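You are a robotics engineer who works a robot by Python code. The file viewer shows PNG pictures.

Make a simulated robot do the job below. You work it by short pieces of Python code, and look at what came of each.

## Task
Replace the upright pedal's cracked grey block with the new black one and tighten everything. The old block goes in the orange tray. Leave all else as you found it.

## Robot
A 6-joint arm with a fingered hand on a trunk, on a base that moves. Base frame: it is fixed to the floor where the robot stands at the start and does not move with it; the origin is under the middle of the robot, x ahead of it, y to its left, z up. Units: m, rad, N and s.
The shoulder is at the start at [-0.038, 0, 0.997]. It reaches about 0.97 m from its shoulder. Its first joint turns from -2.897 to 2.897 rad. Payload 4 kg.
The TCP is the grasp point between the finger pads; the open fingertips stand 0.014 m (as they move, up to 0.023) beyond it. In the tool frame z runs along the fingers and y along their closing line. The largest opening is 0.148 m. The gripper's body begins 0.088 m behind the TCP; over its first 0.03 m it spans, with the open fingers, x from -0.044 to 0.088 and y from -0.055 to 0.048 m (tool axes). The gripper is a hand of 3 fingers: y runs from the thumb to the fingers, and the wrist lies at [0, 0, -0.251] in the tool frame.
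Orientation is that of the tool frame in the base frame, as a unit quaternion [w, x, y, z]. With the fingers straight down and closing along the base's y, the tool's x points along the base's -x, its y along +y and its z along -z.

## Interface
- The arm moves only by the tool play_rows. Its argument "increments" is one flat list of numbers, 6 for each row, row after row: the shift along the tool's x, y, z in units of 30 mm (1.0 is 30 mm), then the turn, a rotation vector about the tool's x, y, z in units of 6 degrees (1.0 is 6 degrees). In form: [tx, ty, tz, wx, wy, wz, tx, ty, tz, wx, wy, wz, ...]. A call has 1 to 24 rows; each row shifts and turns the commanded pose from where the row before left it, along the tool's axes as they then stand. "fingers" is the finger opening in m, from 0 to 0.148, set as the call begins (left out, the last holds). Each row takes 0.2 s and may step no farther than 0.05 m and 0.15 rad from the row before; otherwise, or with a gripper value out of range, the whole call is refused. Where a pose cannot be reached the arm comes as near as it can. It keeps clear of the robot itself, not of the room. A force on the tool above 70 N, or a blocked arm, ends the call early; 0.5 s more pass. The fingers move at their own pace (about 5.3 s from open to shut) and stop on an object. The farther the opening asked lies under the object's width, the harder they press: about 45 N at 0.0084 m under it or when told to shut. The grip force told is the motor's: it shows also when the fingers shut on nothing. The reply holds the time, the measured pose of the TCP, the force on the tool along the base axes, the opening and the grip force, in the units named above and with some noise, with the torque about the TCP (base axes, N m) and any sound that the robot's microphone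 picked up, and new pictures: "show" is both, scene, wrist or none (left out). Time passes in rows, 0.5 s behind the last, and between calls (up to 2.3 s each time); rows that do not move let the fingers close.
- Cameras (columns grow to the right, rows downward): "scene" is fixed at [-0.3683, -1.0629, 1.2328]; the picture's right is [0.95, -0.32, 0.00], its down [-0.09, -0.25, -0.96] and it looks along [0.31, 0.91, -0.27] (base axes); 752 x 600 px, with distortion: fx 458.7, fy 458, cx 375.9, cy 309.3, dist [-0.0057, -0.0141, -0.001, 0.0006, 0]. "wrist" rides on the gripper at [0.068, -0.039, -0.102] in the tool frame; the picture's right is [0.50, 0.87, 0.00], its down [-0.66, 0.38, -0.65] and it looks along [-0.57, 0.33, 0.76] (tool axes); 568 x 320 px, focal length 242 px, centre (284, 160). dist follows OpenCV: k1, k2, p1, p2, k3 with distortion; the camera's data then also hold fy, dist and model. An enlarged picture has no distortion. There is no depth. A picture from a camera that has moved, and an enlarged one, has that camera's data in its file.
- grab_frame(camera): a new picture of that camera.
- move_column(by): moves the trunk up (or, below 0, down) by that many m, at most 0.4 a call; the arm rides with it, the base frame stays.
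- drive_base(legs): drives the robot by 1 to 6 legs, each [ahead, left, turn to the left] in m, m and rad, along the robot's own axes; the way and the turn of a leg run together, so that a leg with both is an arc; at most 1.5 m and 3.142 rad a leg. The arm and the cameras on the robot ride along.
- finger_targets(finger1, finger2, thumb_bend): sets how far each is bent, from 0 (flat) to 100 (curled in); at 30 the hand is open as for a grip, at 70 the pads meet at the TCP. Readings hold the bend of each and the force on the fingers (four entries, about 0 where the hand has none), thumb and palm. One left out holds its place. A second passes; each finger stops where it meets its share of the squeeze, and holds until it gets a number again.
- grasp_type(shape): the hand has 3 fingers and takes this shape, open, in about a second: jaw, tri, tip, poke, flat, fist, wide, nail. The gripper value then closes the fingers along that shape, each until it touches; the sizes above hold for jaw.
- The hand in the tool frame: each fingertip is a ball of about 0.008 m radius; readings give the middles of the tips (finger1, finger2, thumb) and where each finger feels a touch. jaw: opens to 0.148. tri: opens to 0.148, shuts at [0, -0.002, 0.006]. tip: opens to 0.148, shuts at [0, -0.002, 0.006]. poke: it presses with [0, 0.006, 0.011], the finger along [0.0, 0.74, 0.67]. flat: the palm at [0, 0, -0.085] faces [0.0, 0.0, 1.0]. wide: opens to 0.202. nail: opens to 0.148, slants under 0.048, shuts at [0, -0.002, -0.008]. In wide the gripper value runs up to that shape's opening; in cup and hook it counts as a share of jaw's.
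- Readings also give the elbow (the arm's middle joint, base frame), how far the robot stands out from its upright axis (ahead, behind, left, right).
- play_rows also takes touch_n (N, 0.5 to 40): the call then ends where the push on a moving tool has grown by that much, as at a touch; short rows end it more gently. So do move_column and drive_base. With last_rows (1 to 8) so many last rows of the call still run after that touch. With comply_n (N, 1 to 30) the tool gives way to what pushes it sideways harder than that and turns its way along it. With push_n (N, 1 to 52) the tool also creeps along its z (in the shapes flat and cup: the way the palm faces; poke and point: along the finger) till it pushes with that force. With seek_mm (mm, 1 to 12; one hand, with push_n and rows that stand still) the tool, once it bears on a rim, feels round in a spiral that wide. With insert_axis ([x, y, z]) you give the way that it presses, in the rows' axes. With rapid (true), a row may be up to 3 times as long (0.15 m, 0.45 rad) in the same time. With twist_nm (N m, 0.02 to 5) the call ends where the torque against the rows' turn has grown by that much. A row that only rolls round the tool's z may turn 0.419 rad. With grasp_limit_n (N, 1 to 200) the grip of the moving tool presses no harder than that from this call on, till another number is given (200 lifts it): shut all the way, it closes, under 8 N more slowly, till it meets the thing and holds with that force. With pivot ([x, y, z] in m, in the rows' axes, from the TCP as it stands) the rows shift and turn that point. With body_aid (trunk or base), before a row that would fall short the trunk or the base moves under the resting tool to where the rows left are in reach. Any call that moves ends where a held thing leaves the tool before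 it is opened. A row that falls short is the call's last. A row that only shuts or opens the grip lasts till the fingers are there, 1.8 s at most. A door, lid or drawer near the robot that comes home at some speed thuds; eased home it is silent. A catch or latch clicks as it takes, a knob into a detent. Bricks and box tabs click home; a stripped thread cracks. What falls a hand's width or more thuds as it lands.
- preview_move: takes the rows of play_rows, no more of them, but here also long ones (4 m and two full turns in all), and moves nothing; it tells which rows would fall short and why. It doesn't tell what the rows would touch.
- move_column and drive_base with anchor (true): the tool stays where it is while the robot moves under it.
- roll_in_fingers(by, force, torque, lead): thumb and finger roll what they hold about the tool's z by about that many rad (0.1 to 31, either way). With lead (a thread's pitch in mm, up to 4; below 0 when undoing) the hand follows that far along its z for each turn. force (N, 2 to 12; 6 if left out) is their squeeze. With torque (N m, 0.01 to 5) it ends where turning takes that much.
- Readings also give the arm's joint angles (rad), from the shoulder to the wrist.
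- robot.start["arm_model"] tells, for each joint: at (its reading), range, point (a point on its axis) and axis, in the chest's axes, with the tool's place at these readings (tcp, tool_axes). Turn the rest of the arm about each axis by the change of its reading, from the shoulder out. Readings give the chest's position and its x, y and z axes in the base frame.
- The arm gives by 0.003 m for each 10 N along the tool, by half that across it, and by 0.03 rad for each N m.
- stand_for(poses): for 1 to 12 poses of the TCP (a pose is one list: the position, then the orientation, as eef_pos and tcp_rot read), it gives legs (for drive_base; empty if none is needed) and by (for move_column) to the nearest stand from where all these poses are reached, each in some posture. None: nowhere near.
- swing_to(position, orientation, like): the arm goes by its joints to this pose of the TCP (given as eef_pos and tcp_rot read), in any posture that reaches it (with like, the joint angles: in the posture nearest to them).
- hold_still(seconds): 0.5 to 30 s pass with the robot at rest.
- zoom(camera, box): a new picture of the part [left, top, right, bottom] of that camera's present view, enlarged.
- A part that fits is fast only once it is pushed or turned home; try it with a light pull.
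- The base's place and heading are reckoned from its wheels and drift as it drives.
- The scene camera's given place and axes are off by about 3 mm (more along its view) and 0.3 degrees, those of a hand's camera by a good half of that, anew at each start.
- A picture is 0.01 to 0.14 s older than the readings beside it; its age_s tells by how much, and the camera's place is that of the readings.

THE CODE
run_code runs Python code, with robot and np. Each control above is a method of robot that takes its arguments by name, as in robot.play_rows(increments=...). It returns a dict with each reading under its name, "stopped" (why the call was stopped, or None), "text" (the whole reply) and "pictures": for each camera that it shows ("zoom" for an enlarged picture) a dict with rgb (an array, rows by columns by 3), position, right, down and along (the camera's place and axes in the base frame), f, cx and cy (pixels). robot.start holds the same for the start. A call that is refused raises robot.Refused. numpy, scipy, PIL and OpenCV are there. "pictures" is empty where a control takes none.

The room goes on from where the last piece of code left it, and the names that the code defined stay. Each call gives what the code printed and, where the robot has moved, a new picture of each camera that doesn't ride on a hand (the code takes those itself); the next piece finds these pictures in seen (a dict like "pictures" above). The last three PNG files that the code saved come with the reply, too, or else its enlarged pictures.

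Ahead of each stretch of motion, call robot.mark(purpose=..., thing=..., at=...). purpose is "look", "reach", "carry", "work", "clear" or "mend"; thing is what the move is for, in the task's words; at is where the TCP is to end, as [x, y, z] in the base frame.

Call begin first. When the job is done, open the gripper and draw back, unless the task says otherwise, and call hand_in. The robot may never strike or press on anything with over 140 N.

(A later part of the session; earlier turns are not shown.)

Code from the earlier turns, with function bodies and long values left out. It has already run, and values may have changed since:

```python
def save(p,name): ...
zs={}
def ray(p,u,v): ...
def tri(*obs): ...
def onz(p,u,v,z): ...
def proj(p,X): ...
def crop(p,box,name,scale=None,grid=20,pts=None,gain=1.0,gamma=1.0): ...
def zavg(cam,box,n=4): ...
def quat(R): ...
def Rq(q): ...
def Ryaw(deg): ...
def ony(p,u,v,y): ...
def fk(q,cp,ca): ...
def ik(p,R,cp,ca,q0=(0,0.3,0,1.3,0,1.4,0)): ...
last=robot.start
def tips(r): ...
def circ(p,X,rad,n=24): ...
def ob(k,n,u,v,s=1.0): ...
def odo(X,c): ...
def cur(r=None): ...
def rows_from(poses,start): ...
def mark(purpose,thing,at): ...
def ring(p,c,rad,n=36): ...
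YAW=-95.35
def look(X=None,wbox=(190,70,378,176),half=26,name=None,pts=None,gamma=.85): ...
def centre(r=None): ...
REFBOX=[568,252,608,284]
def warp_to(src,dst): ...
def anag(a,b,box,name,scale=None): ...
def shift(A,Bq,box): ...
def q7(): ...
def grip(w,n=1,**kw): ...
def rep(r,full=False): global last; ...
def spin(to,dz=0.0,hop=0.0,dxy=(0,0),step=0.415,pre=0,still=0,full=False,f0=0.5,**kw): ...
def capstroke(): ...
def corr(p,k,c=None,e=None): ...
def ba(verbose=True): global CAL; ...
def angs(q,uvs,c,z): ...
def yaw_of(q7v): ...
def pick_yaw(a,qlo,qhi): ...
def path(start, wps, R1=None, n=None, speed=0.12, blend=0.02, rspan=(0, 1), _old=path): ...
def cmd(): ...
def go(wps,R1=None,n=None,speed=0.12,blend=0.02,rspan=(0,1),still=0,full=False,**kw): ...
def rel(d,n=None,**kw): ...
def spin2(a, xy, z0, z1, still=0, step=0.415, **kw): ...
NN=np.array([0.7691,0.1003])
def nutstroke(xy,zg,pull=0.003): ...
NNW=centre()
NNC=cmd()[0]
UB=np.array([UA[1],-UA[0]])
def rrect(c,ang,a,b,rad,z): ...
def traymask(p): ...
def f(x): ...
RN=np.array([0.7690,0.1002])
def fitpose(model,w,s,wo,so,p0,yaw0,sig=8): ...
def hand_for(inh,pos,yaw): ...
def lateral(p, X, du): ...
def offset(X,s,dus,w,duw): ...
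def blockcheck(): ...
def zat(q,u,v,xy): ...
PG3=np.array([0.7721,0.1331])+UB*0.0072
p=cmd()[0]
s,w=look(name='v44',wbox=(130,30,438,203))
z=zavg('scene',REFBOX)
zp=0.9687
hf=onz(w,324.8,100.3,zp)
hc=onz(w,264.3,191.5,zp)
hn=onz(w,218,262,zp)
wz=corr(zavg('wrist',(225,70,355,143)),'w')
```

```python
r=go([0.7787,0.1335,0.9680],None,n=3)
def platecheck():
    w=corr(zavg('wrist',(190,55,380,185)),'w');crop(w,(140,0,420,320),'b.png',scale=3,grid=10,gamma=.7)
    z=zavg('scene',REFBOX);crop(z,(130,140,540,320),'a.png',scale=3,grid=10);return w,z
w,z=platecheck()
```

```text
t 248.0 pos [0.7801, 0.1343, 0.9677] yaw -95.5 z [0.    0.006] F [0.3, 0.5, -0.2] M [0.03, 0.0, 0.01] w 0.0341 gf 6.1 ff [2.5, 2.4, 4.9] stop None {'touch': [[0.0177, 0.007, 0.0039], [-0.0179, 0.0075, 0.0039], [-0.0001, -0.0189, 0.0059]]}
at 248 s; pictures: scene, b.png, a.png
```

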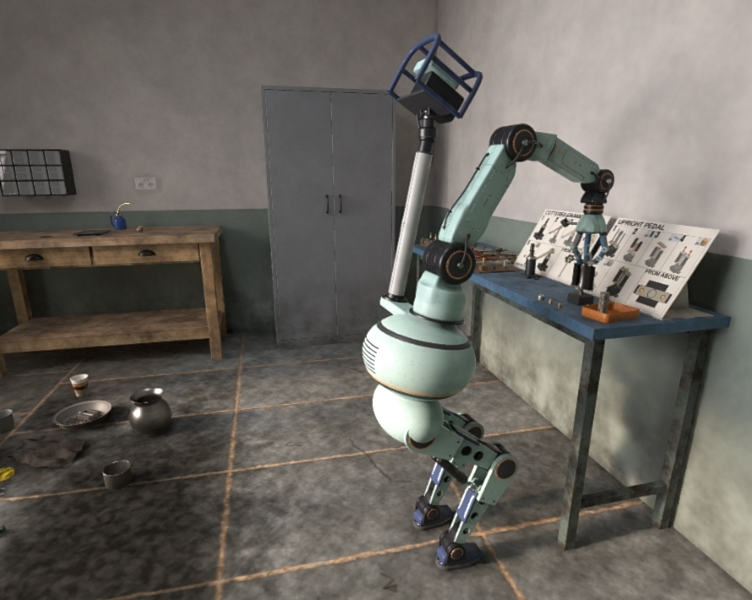

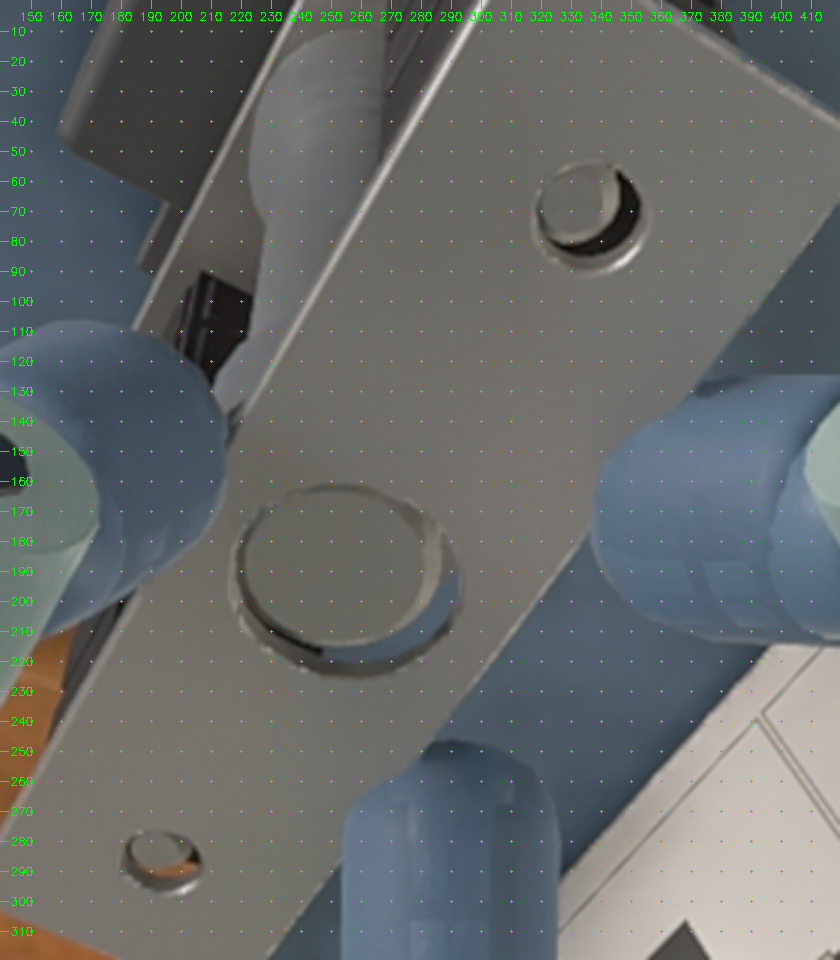

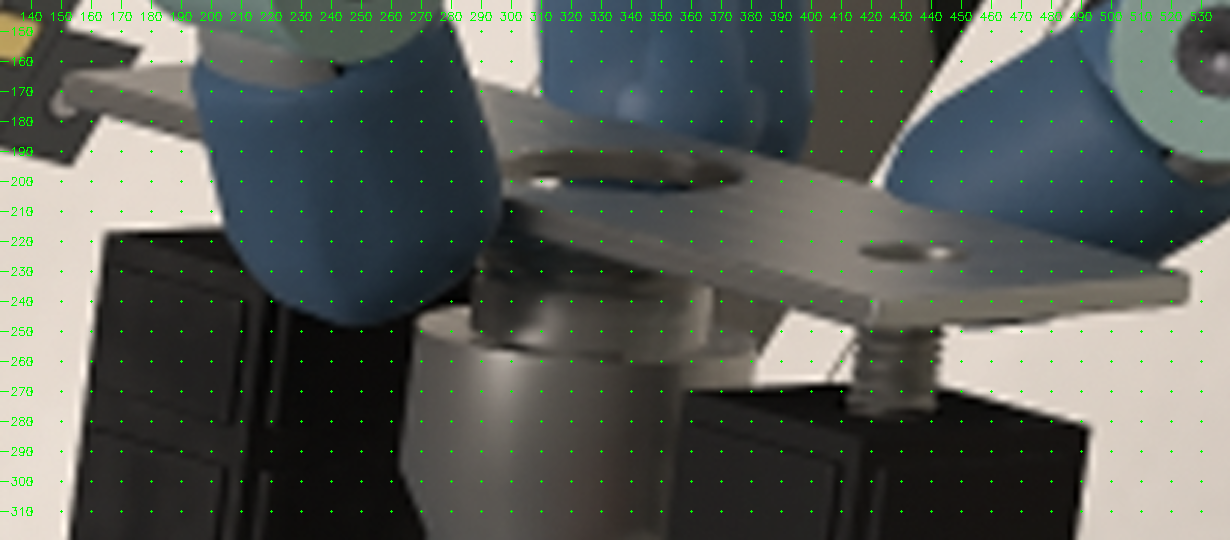

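```python
st=cmd();q=st[0]+[-0.0004,-0.0001,0]
inc=rows_from([(q-[0,0,0.0015*i],st[1]) for i in range(1,8)],st)
r=rep(robot.play_rows(increments=inc,touch_n=2.5));centre()
w,z=platecheck()
```

```text
t 249.8 pos [0.7784, 0.1327, 0.9585] yaw -95.5 z [0.    0.006] F [0.9, 0.6, 1.9] M [-0.01, 0.03, 0.0] w 0.0341 gf 5.8 ff [2.7, 2.4, 5.3] stop None {'touch': [[0.0182, 0.0065, 0.0044], [-0.0181, 0.0066, 0.0034], [0.0002, -0.0192, 0.0058]]}
tips [[0.018, 0.0125, 0.0038], [-0.0188, 0.0133, 0.0035], [0.0003, -0.0251, 0.006]] centre(tool) [-0.0007 -0.0017] rad 0.0235 world [0.7767 0.1322 0.9541]
at 250 s; pictures: scene, b.png, a.png
```

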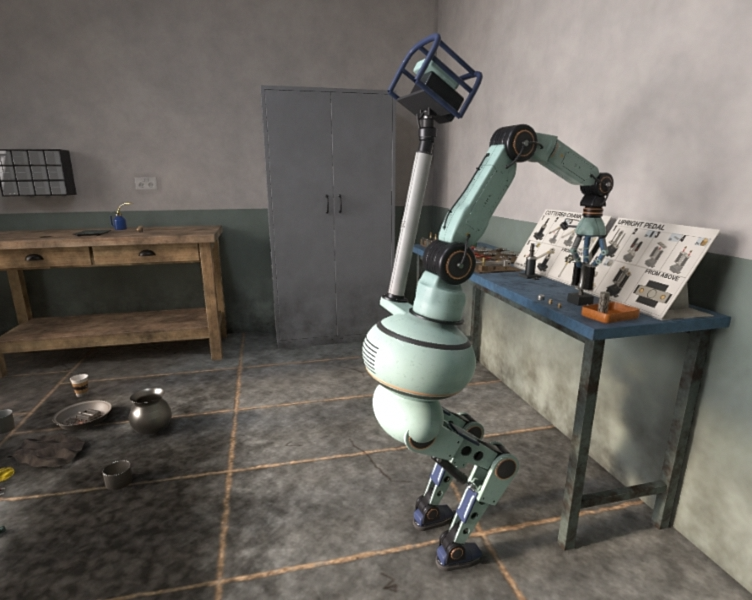

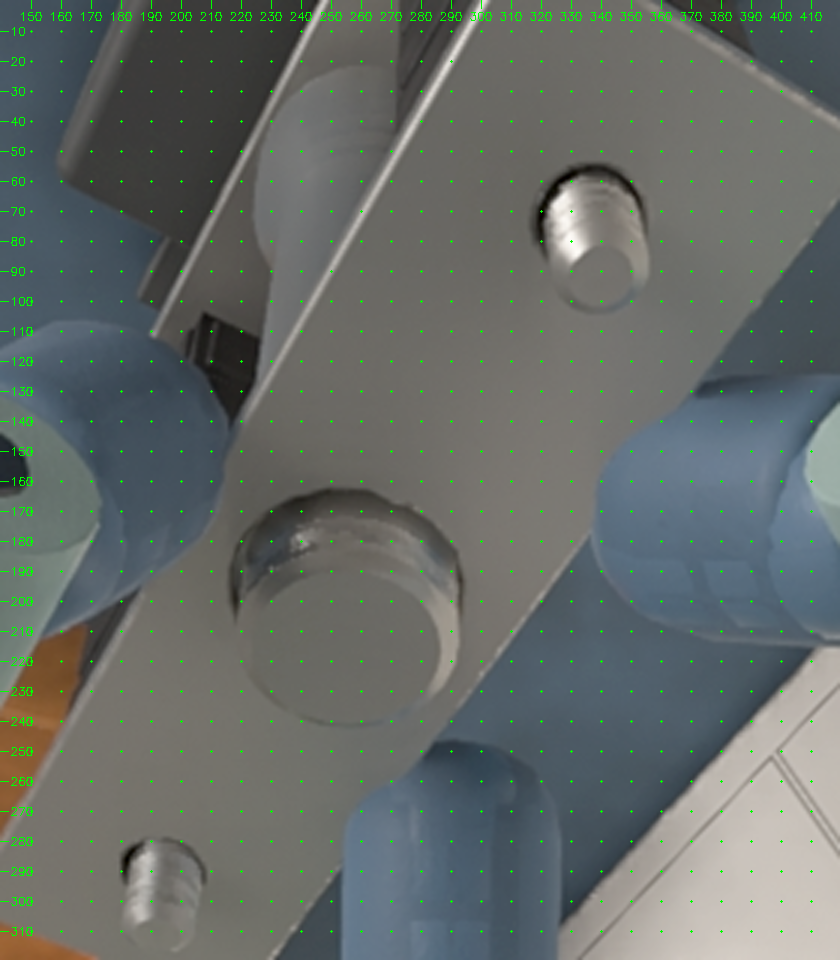

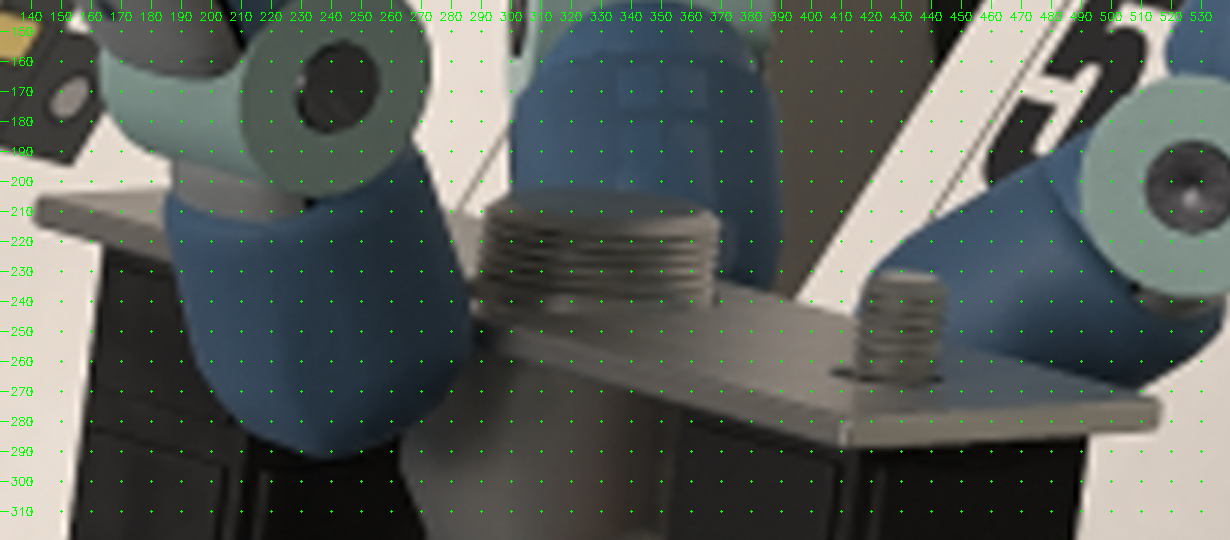

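```python
q=corr(zs['nnw'],'w');XN=onz(q,279,205.5,0.8305);a=onz(q,264,161.5,0.821);b=onz(q,292.5,161,0.821);d=b-a;print(XN,np.degrees(np.arctan2(d[1],d[0]))%60)
q=corr(zs['nfw'],'w');XF=onz(q,284,205.5,0.8305);a=onz(q,266,165,0.821);b=onz(q,294,161,0.821);d=b-a;print(XF,np.degrees(np.arctan2(d[1],d[0]))%60)
mark('clear',"the pedal's top plate",list(PG3)+[1.0])
grip(0.052)
p=cmd()[0]
r=go([p[0],p[1],0.985],None,n=3)
NP=(XN[:2]+NNW[:2]+NNC[:2])/3
mark('reach',"the near brass nut",list(NP)+[0.835])
r=go([[p[0],p[1],1.003],[NP[0]+0.012,NP[1],1.003],list(NP)+[0.95],list(NP)+[0.853]],-10.,n=15,blend=0.03,fingers=0.019)
s,w=look(name='v45',pts=lambda q:[proj(q,list(NP)+[0.8305])])
z=zavg('scene',REFBOX);zs['plate2']=z;crop(z,(130,140,540,320),'c.png',scale=2)
```

```text
[0.6691 0.1088 0.8305] 49.22185824795385
[0.6747 0.1618 0.8305] 48.515317978241974
t 250.9 pos [0.7785, 0.1334, 0.9584] yaw -95.5 z [0.    0.006] F [0.4, 0.2, -0.7] M [0.02, -0.05, 0.0] w 0.0517 gf 0.2 ff [0.1, 0.0, 0.1] stop None {'mean force': [0.12, -0.01, 0.59]}
t 252.0 pos [0.7774, 0.1328, 0.9846] yaw -95.5 z [0.    0.006] F [-0.3, -0.2, 0.3] M [0.02, -0.02, 0.02] w 0.0505 gf 0.1 ff [0.0, 0.0, 0.0] stop None {}
t 255.3 pos [0.6685, 0.1086, 0.8524] yaw -10.1 z [-0.002  0.002] F [0.3, -0.2, 0.4] M [0.01, -0.01, 0.04] w 0.0182 gf 0.0 ff [0.1, 0.1, 0.0] stop None {}
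at 255 s; pictures: scene, a.png, b.png, c.png
```

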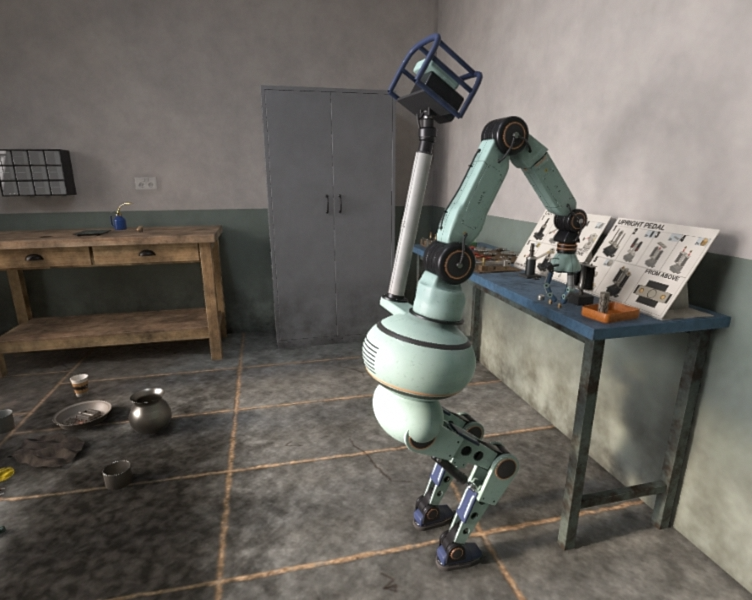

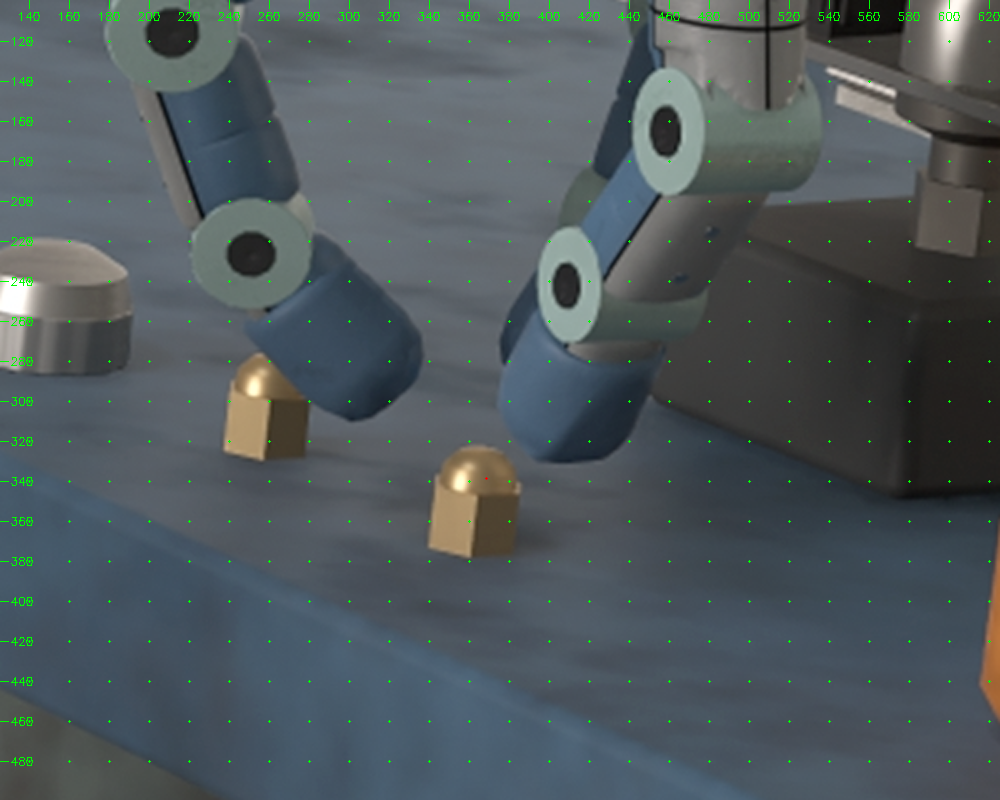

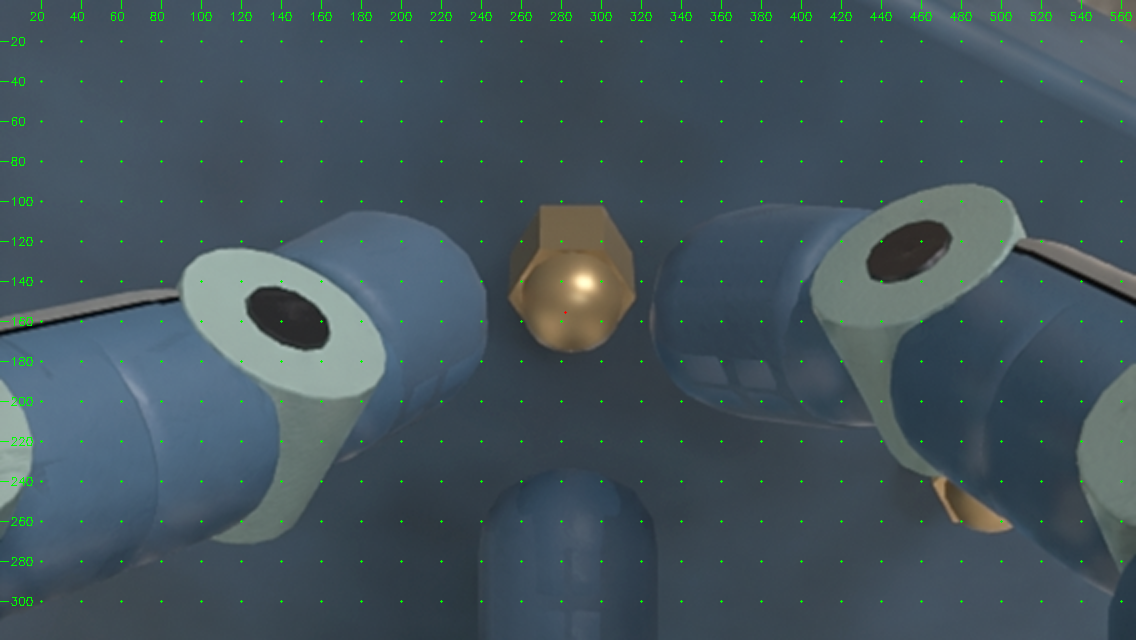

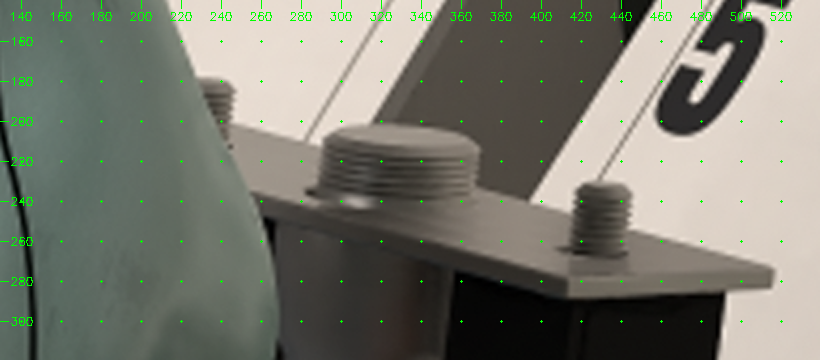

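```python
X=onz(w,285.5,147.5,0.8293);print(X,NP)
NP=(NP+X[:2])/2
r=go(list(NP)+[0.8325],-10.,n=8,touch_n=2.5)
s,w=look(name='v46',pts=lambda q:[proj(q,list(NP)+[0.8293])]);print(cmd()[0])
```

```text
[0.6672 0.1096 0.8293] [0.6686 0.1093]
t 257.6 pos [0.6681, 0.1096, 0.8364] yaw -10.1 z [-0.002  0.002] F [-0.2, -0.5, 0.7] M [0.0, 0.02, 0.03] w 0.0182 gf 0.1 ff [0.5, 0.1, 0.3] stop stopped in row 8: the force on the tool changed by as much as was asked; the commanded pose now lies on the row's line, as far along as the tool got {'touch': [[0.0139, 0.0084, 0.0145], None, None], 'stopped in row 8': "the force on the tool changed by as much as was asked; the commanded pose now lies on the row's line, as far along as the tool got"}
[0.6682 0.1093 0.8345]
at 258 s; pictures: scene, a.png, b.png
```

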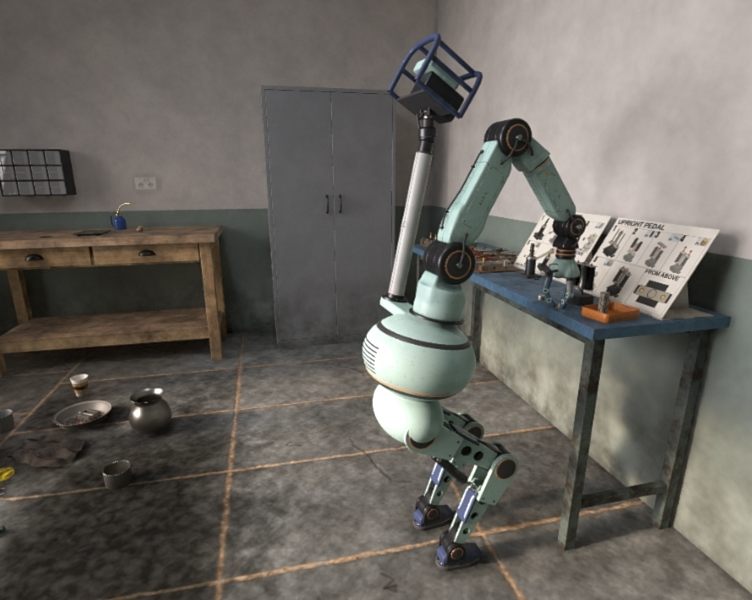

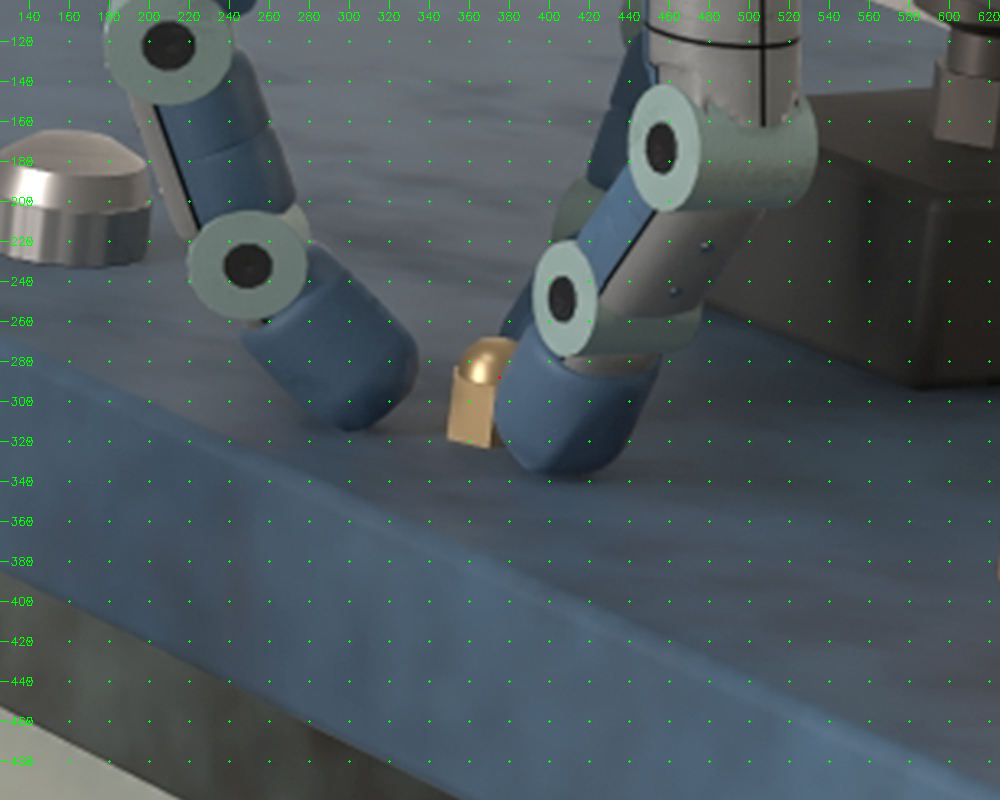

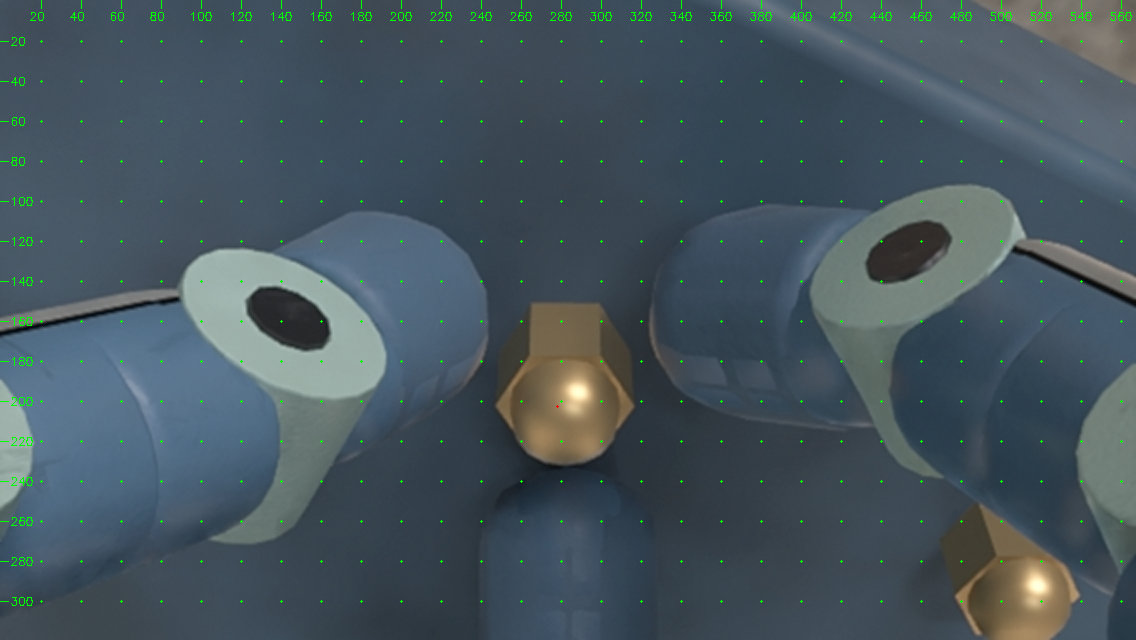

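```python
grip(0.0,grasp_limit_n=7);centre()
s,w=look(name='v47');crop(w,(0,0,568,320),'c.png',scale=2)
if last['grip_force']>4 and last['grip_width']>0.005:
    mark('carry',"the near brass nut",list(NN)+[0.972])
    p=cmd()[0]
    r=go([[p[0],p[1],0.95],[p[0]+0.012,p[1],1.003],list(NN)+[1.003],list(NN)+[0.9795]],76.,n=15,blend=0.025,rspan=(0.1,0.9));centre()
s,w=look(name='v48',pts=lambda q:ring(q,list(RN)+[0.961],0.003,12))
z=zavg('scene',REFBOX);crop(z,(300,140,560,320),'a.png',scale=4,grid=10,gamma=.7)
```

```text
t 258.6 pos [0.6681, 0.1096, 0.8363] yaw -10.1 z [-0.002  0.002] F [-0.8, 0.0, 0.6] M [-0.01, 0.04, 0.02] w 0.0077 gf 6.9 ff [6.7, 6.9, 6.6] stop None {'mean force': [-0.08, -0.12, 1.21], 'touch': [[0.0051, 0.0027, 0.0058], [-0.0045, 0.0034, 0.0062], [-0.0002, -0.0052, 0.0055]]}
tips [[0.0099, 0.0046, 0.006], [-0.0097, 0.0047, 0.0056], [0.0002, -0.0116, 0.0047]] centre(tool) [ 0.0001 -0.0005] rad 0.0111 world [0.6679 0.1091 0.8309]
t 262.0 pos [0.7689, 0.0998, 0.9782] yaw 76.2 z [-0.005  0.003] F [1.2, 0.3, 0.7] M [0.02, -0.01, 0.02] w 0.0075 gf 6.9 ff [6.3, 6.4, 6.3] stop None {'touch': [[0.005, 0.0025, 0.0063], [-0.0054, 0.0027, 0.0059], [0.0008, -0.0043, 0.0049]]}
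tips [[0.0099, 0.0046, 0.006], [-0.0097, 0.0047, 0.0056], [0.0001, -0.0111, 0.0054]] centre(tool) [ 0.0001 -0.0002] rad 0.0109 world [0.769  0.0997 0.9725]
at 262 s; pictures: scene, c.png, b.png, a.png
```

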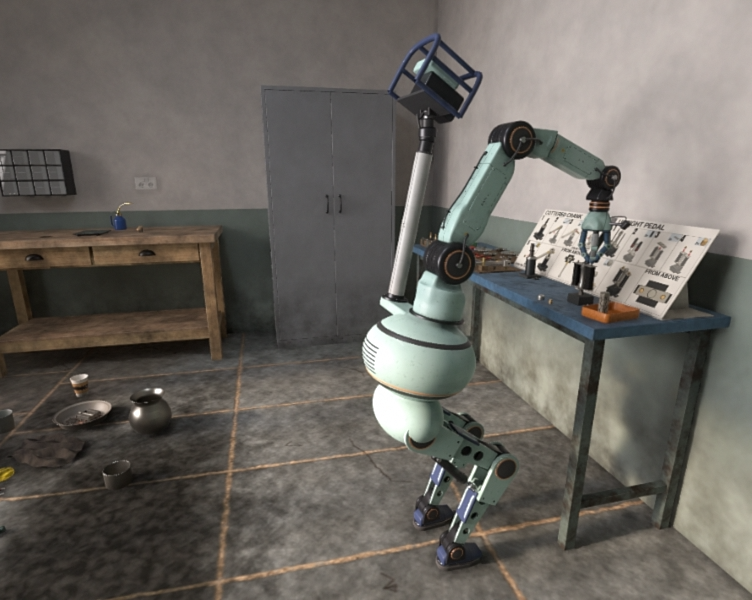

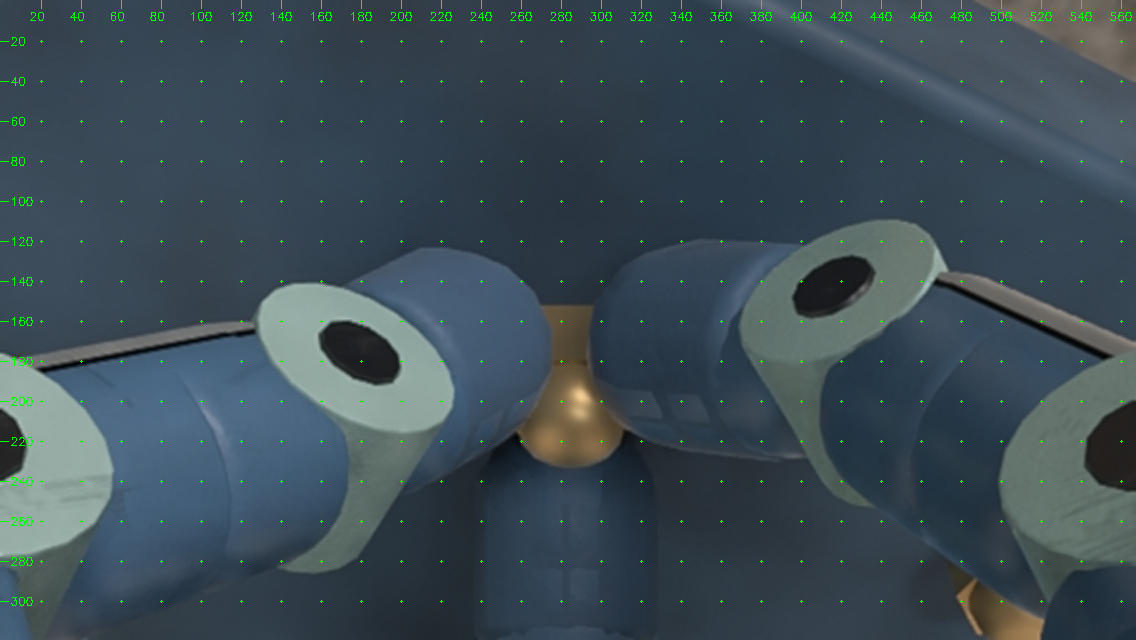

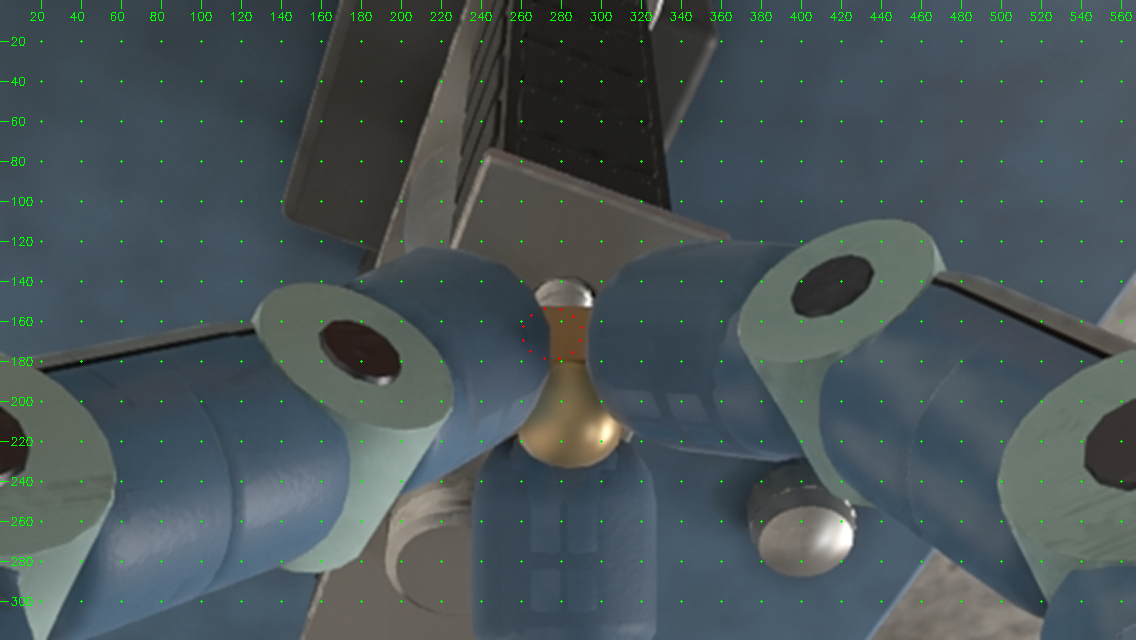

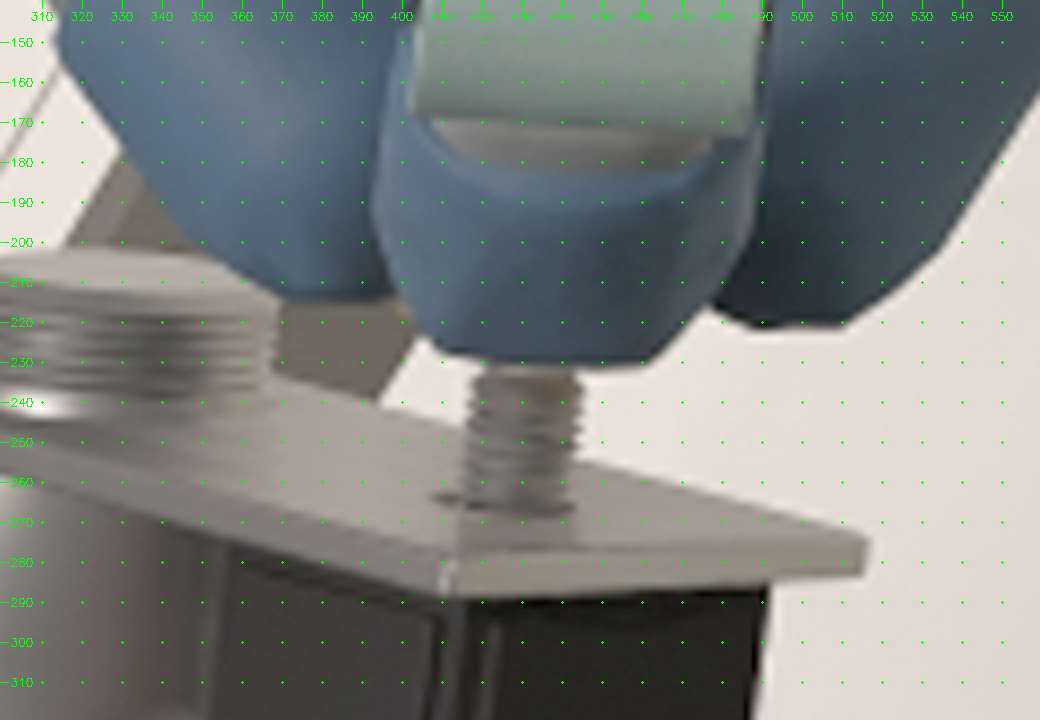

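```python
anag(zs['v22w'],zs['v48w'],(130,60,440,320),'a.png',3)
anag(zs['v22s'],zs['v48s'],(140,0,620,380),'b.png',2)
wz=corr(zavg('wrist',(237,100,331,153)),'w');crop(wz,(200,60,370,300),'c.png',scale=4,grid=10,gamma=.7);print(cmd()[0],w['f'])
```

```text
[0.7686 0.1001 0.9792] 731.0
at 262 s; pictures: scene, a.png, b.png, c.png
```

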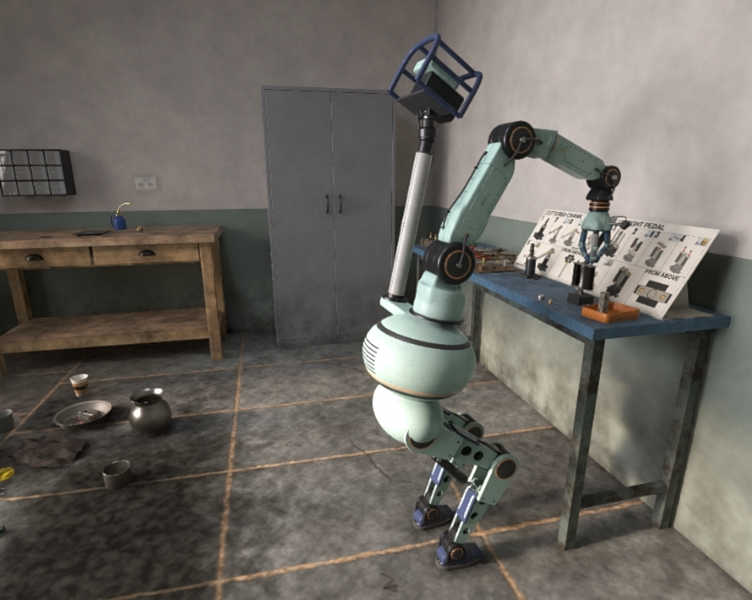

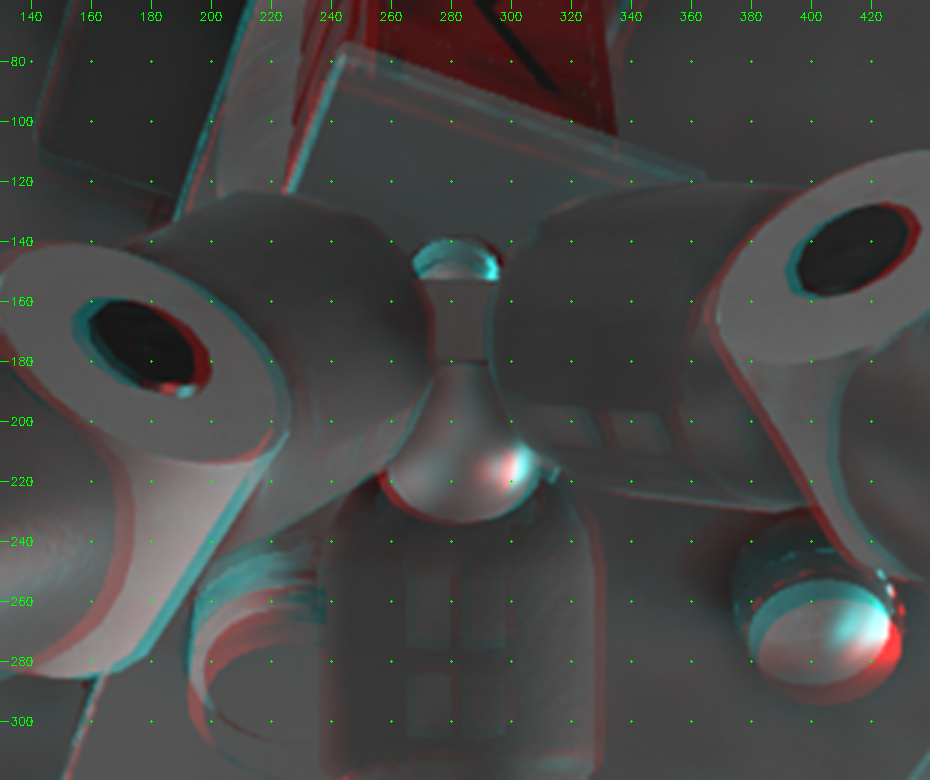

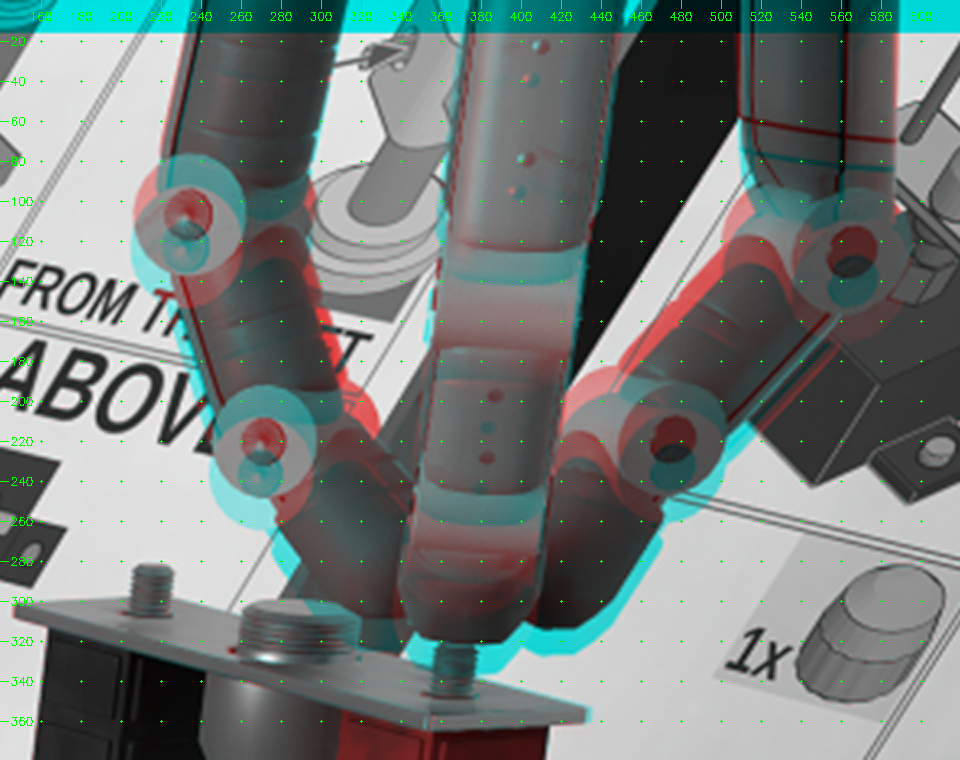

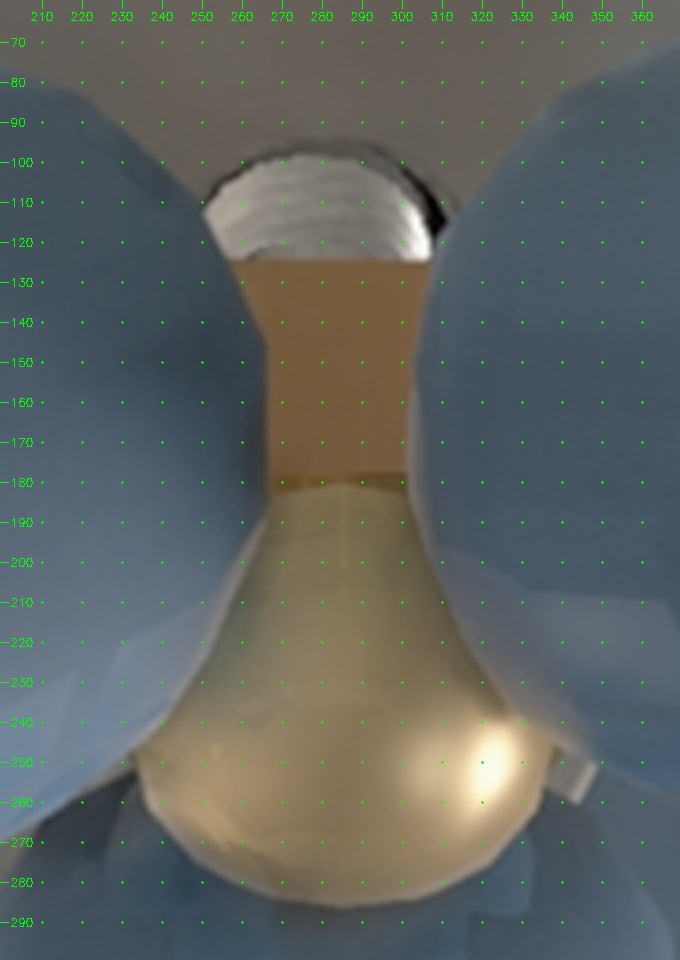

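```python
st=cmd();q=np.array([0.7683,0.0999,st[0][2]])
inc=rows_from([(q-[0,0,0.0015*i],st[1]) for i in range(1,8)],st)
r=rep(robot.play_rows(increments=inc,touch_n=2.5));centre()
def nutcheck(box=(300,140,560,320)):
    z=zavg('scene',REFBOX);crop(z,box,'a.png',scale=3,grid=10,gamma=.7)
    wz=corr(zavg('wrist',(222,90,346,160)),'w');crop(wz,(160,30,410,300),'b.png',scale=3,grid=10,gamma=.7);print('cmd',cmd()[0]);return z,wz
z,wz=nutcheck()
```

```text
t 263.8 pos [0.7702, 0.0996, 0.9742] yaw 76.0 z [-0.004 -0.001] F [0.3, 3.2, 0.3] M [-0.02, 0.01, 0.01] w 0.0073 gf 7.1 ff [5.4, 7.3, 6.6] stop stopped in row 6: the force on the tool changed by as much as was asked; the commanded pose now lies on the row's line, as far along as the tool got {'touch': [[0.0043, 0.0017, 0.0064], [-0.0052, 0.003, 0.0056], [0.0001, -0.0043, 0.0066]], 'stopped in row 6': "the force on the tool changed by as much as was asked; the commanded pose now lies on the row's line, as far along as the tool got"}
tips [[0.0095, 0.0051, 0.0049], [-0.0097, 0.0047, 0.0056], [0.0001, -0.0111, 0.0054]] centre(tool) [ 0.     -0.0002] rad 0.0109 world [0.7704 0.0995 0.9689]
cmd [0.7685 0.1    0.9726]
at 264 s; pictures: scene, a.png, b.png
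```

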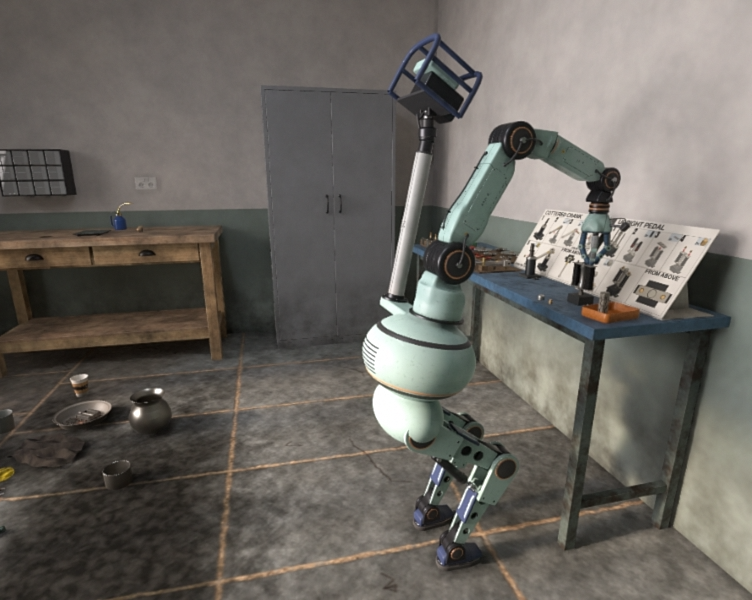

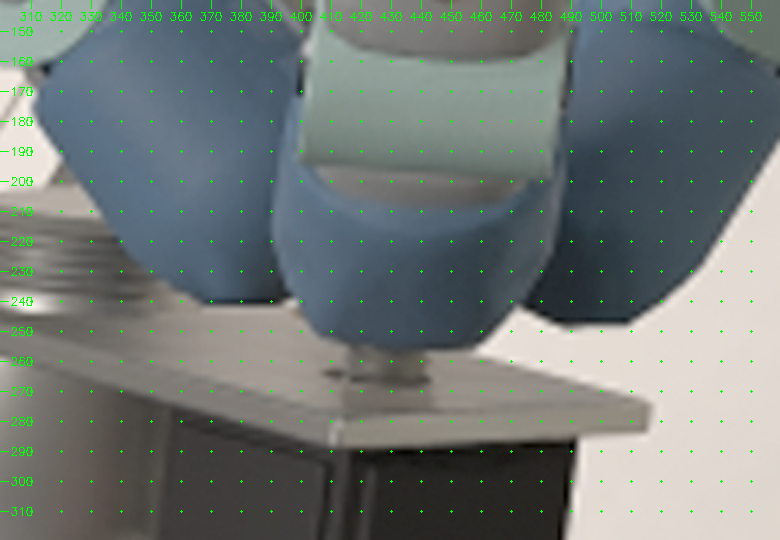

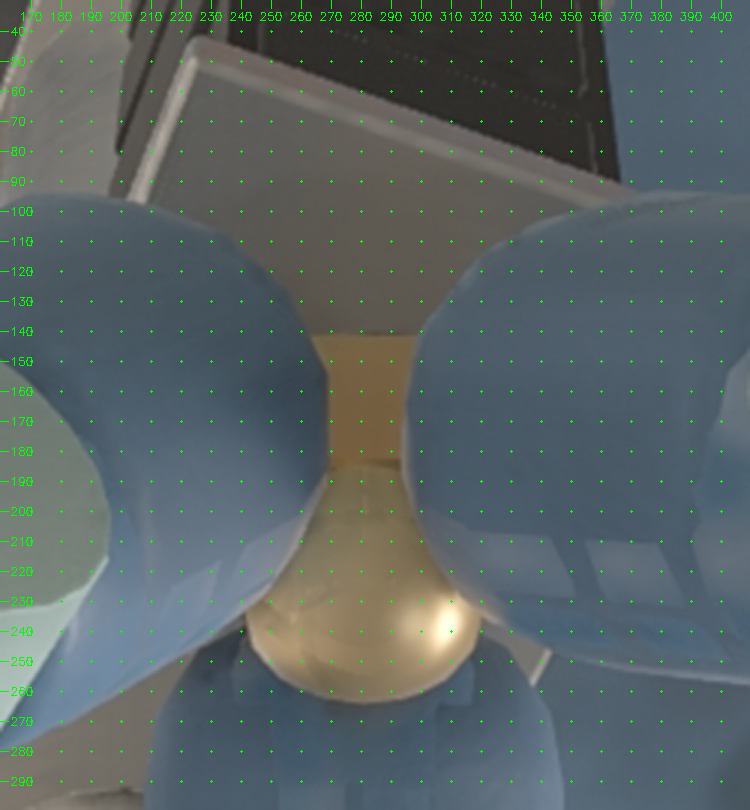

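```python
NN=np.array([0.7689,0.1006])
mark('work',"screw on the near brass nut",list(NN)+[0.969])
spin2(2.88-q7(),NN,0.9708,0.9735,still=3,grasp_limit_n=10);centre()
z,wz=nutcheck()
```

```text
t 267.6 pos [0.7694, 0.1, 0.9734] yaw 103.1 z [0.002 0.003] F [1.3, 1.1, 0.4] M [0.04, 0.02, 0.01] w 0.0073 gf 9.7 ff [7.4, 8.2, 8.8] stop None {'mean force': [2.09, 1.63, -0.01], 'touch': [[0.0036, 0.0018, 0.0064], [-0.0048, 0.0013, 0.0069], [-0.0005, -0.0061, 0.0073]]}
   q7 2.88
tips [[0.0095, 0.0051, 0.0049], [-0.0101, 0.0033, 0.0061], [-0.0006, -0.0112, 0.0048]] centre(tool) [ 0.0001 -0.0004] rad 0.0109 world [0.7698 0.1    0.9681]
cmd [0.7688 0.1002 0.9739]
at 268 s; pictures: scene, a.png, b.png
```

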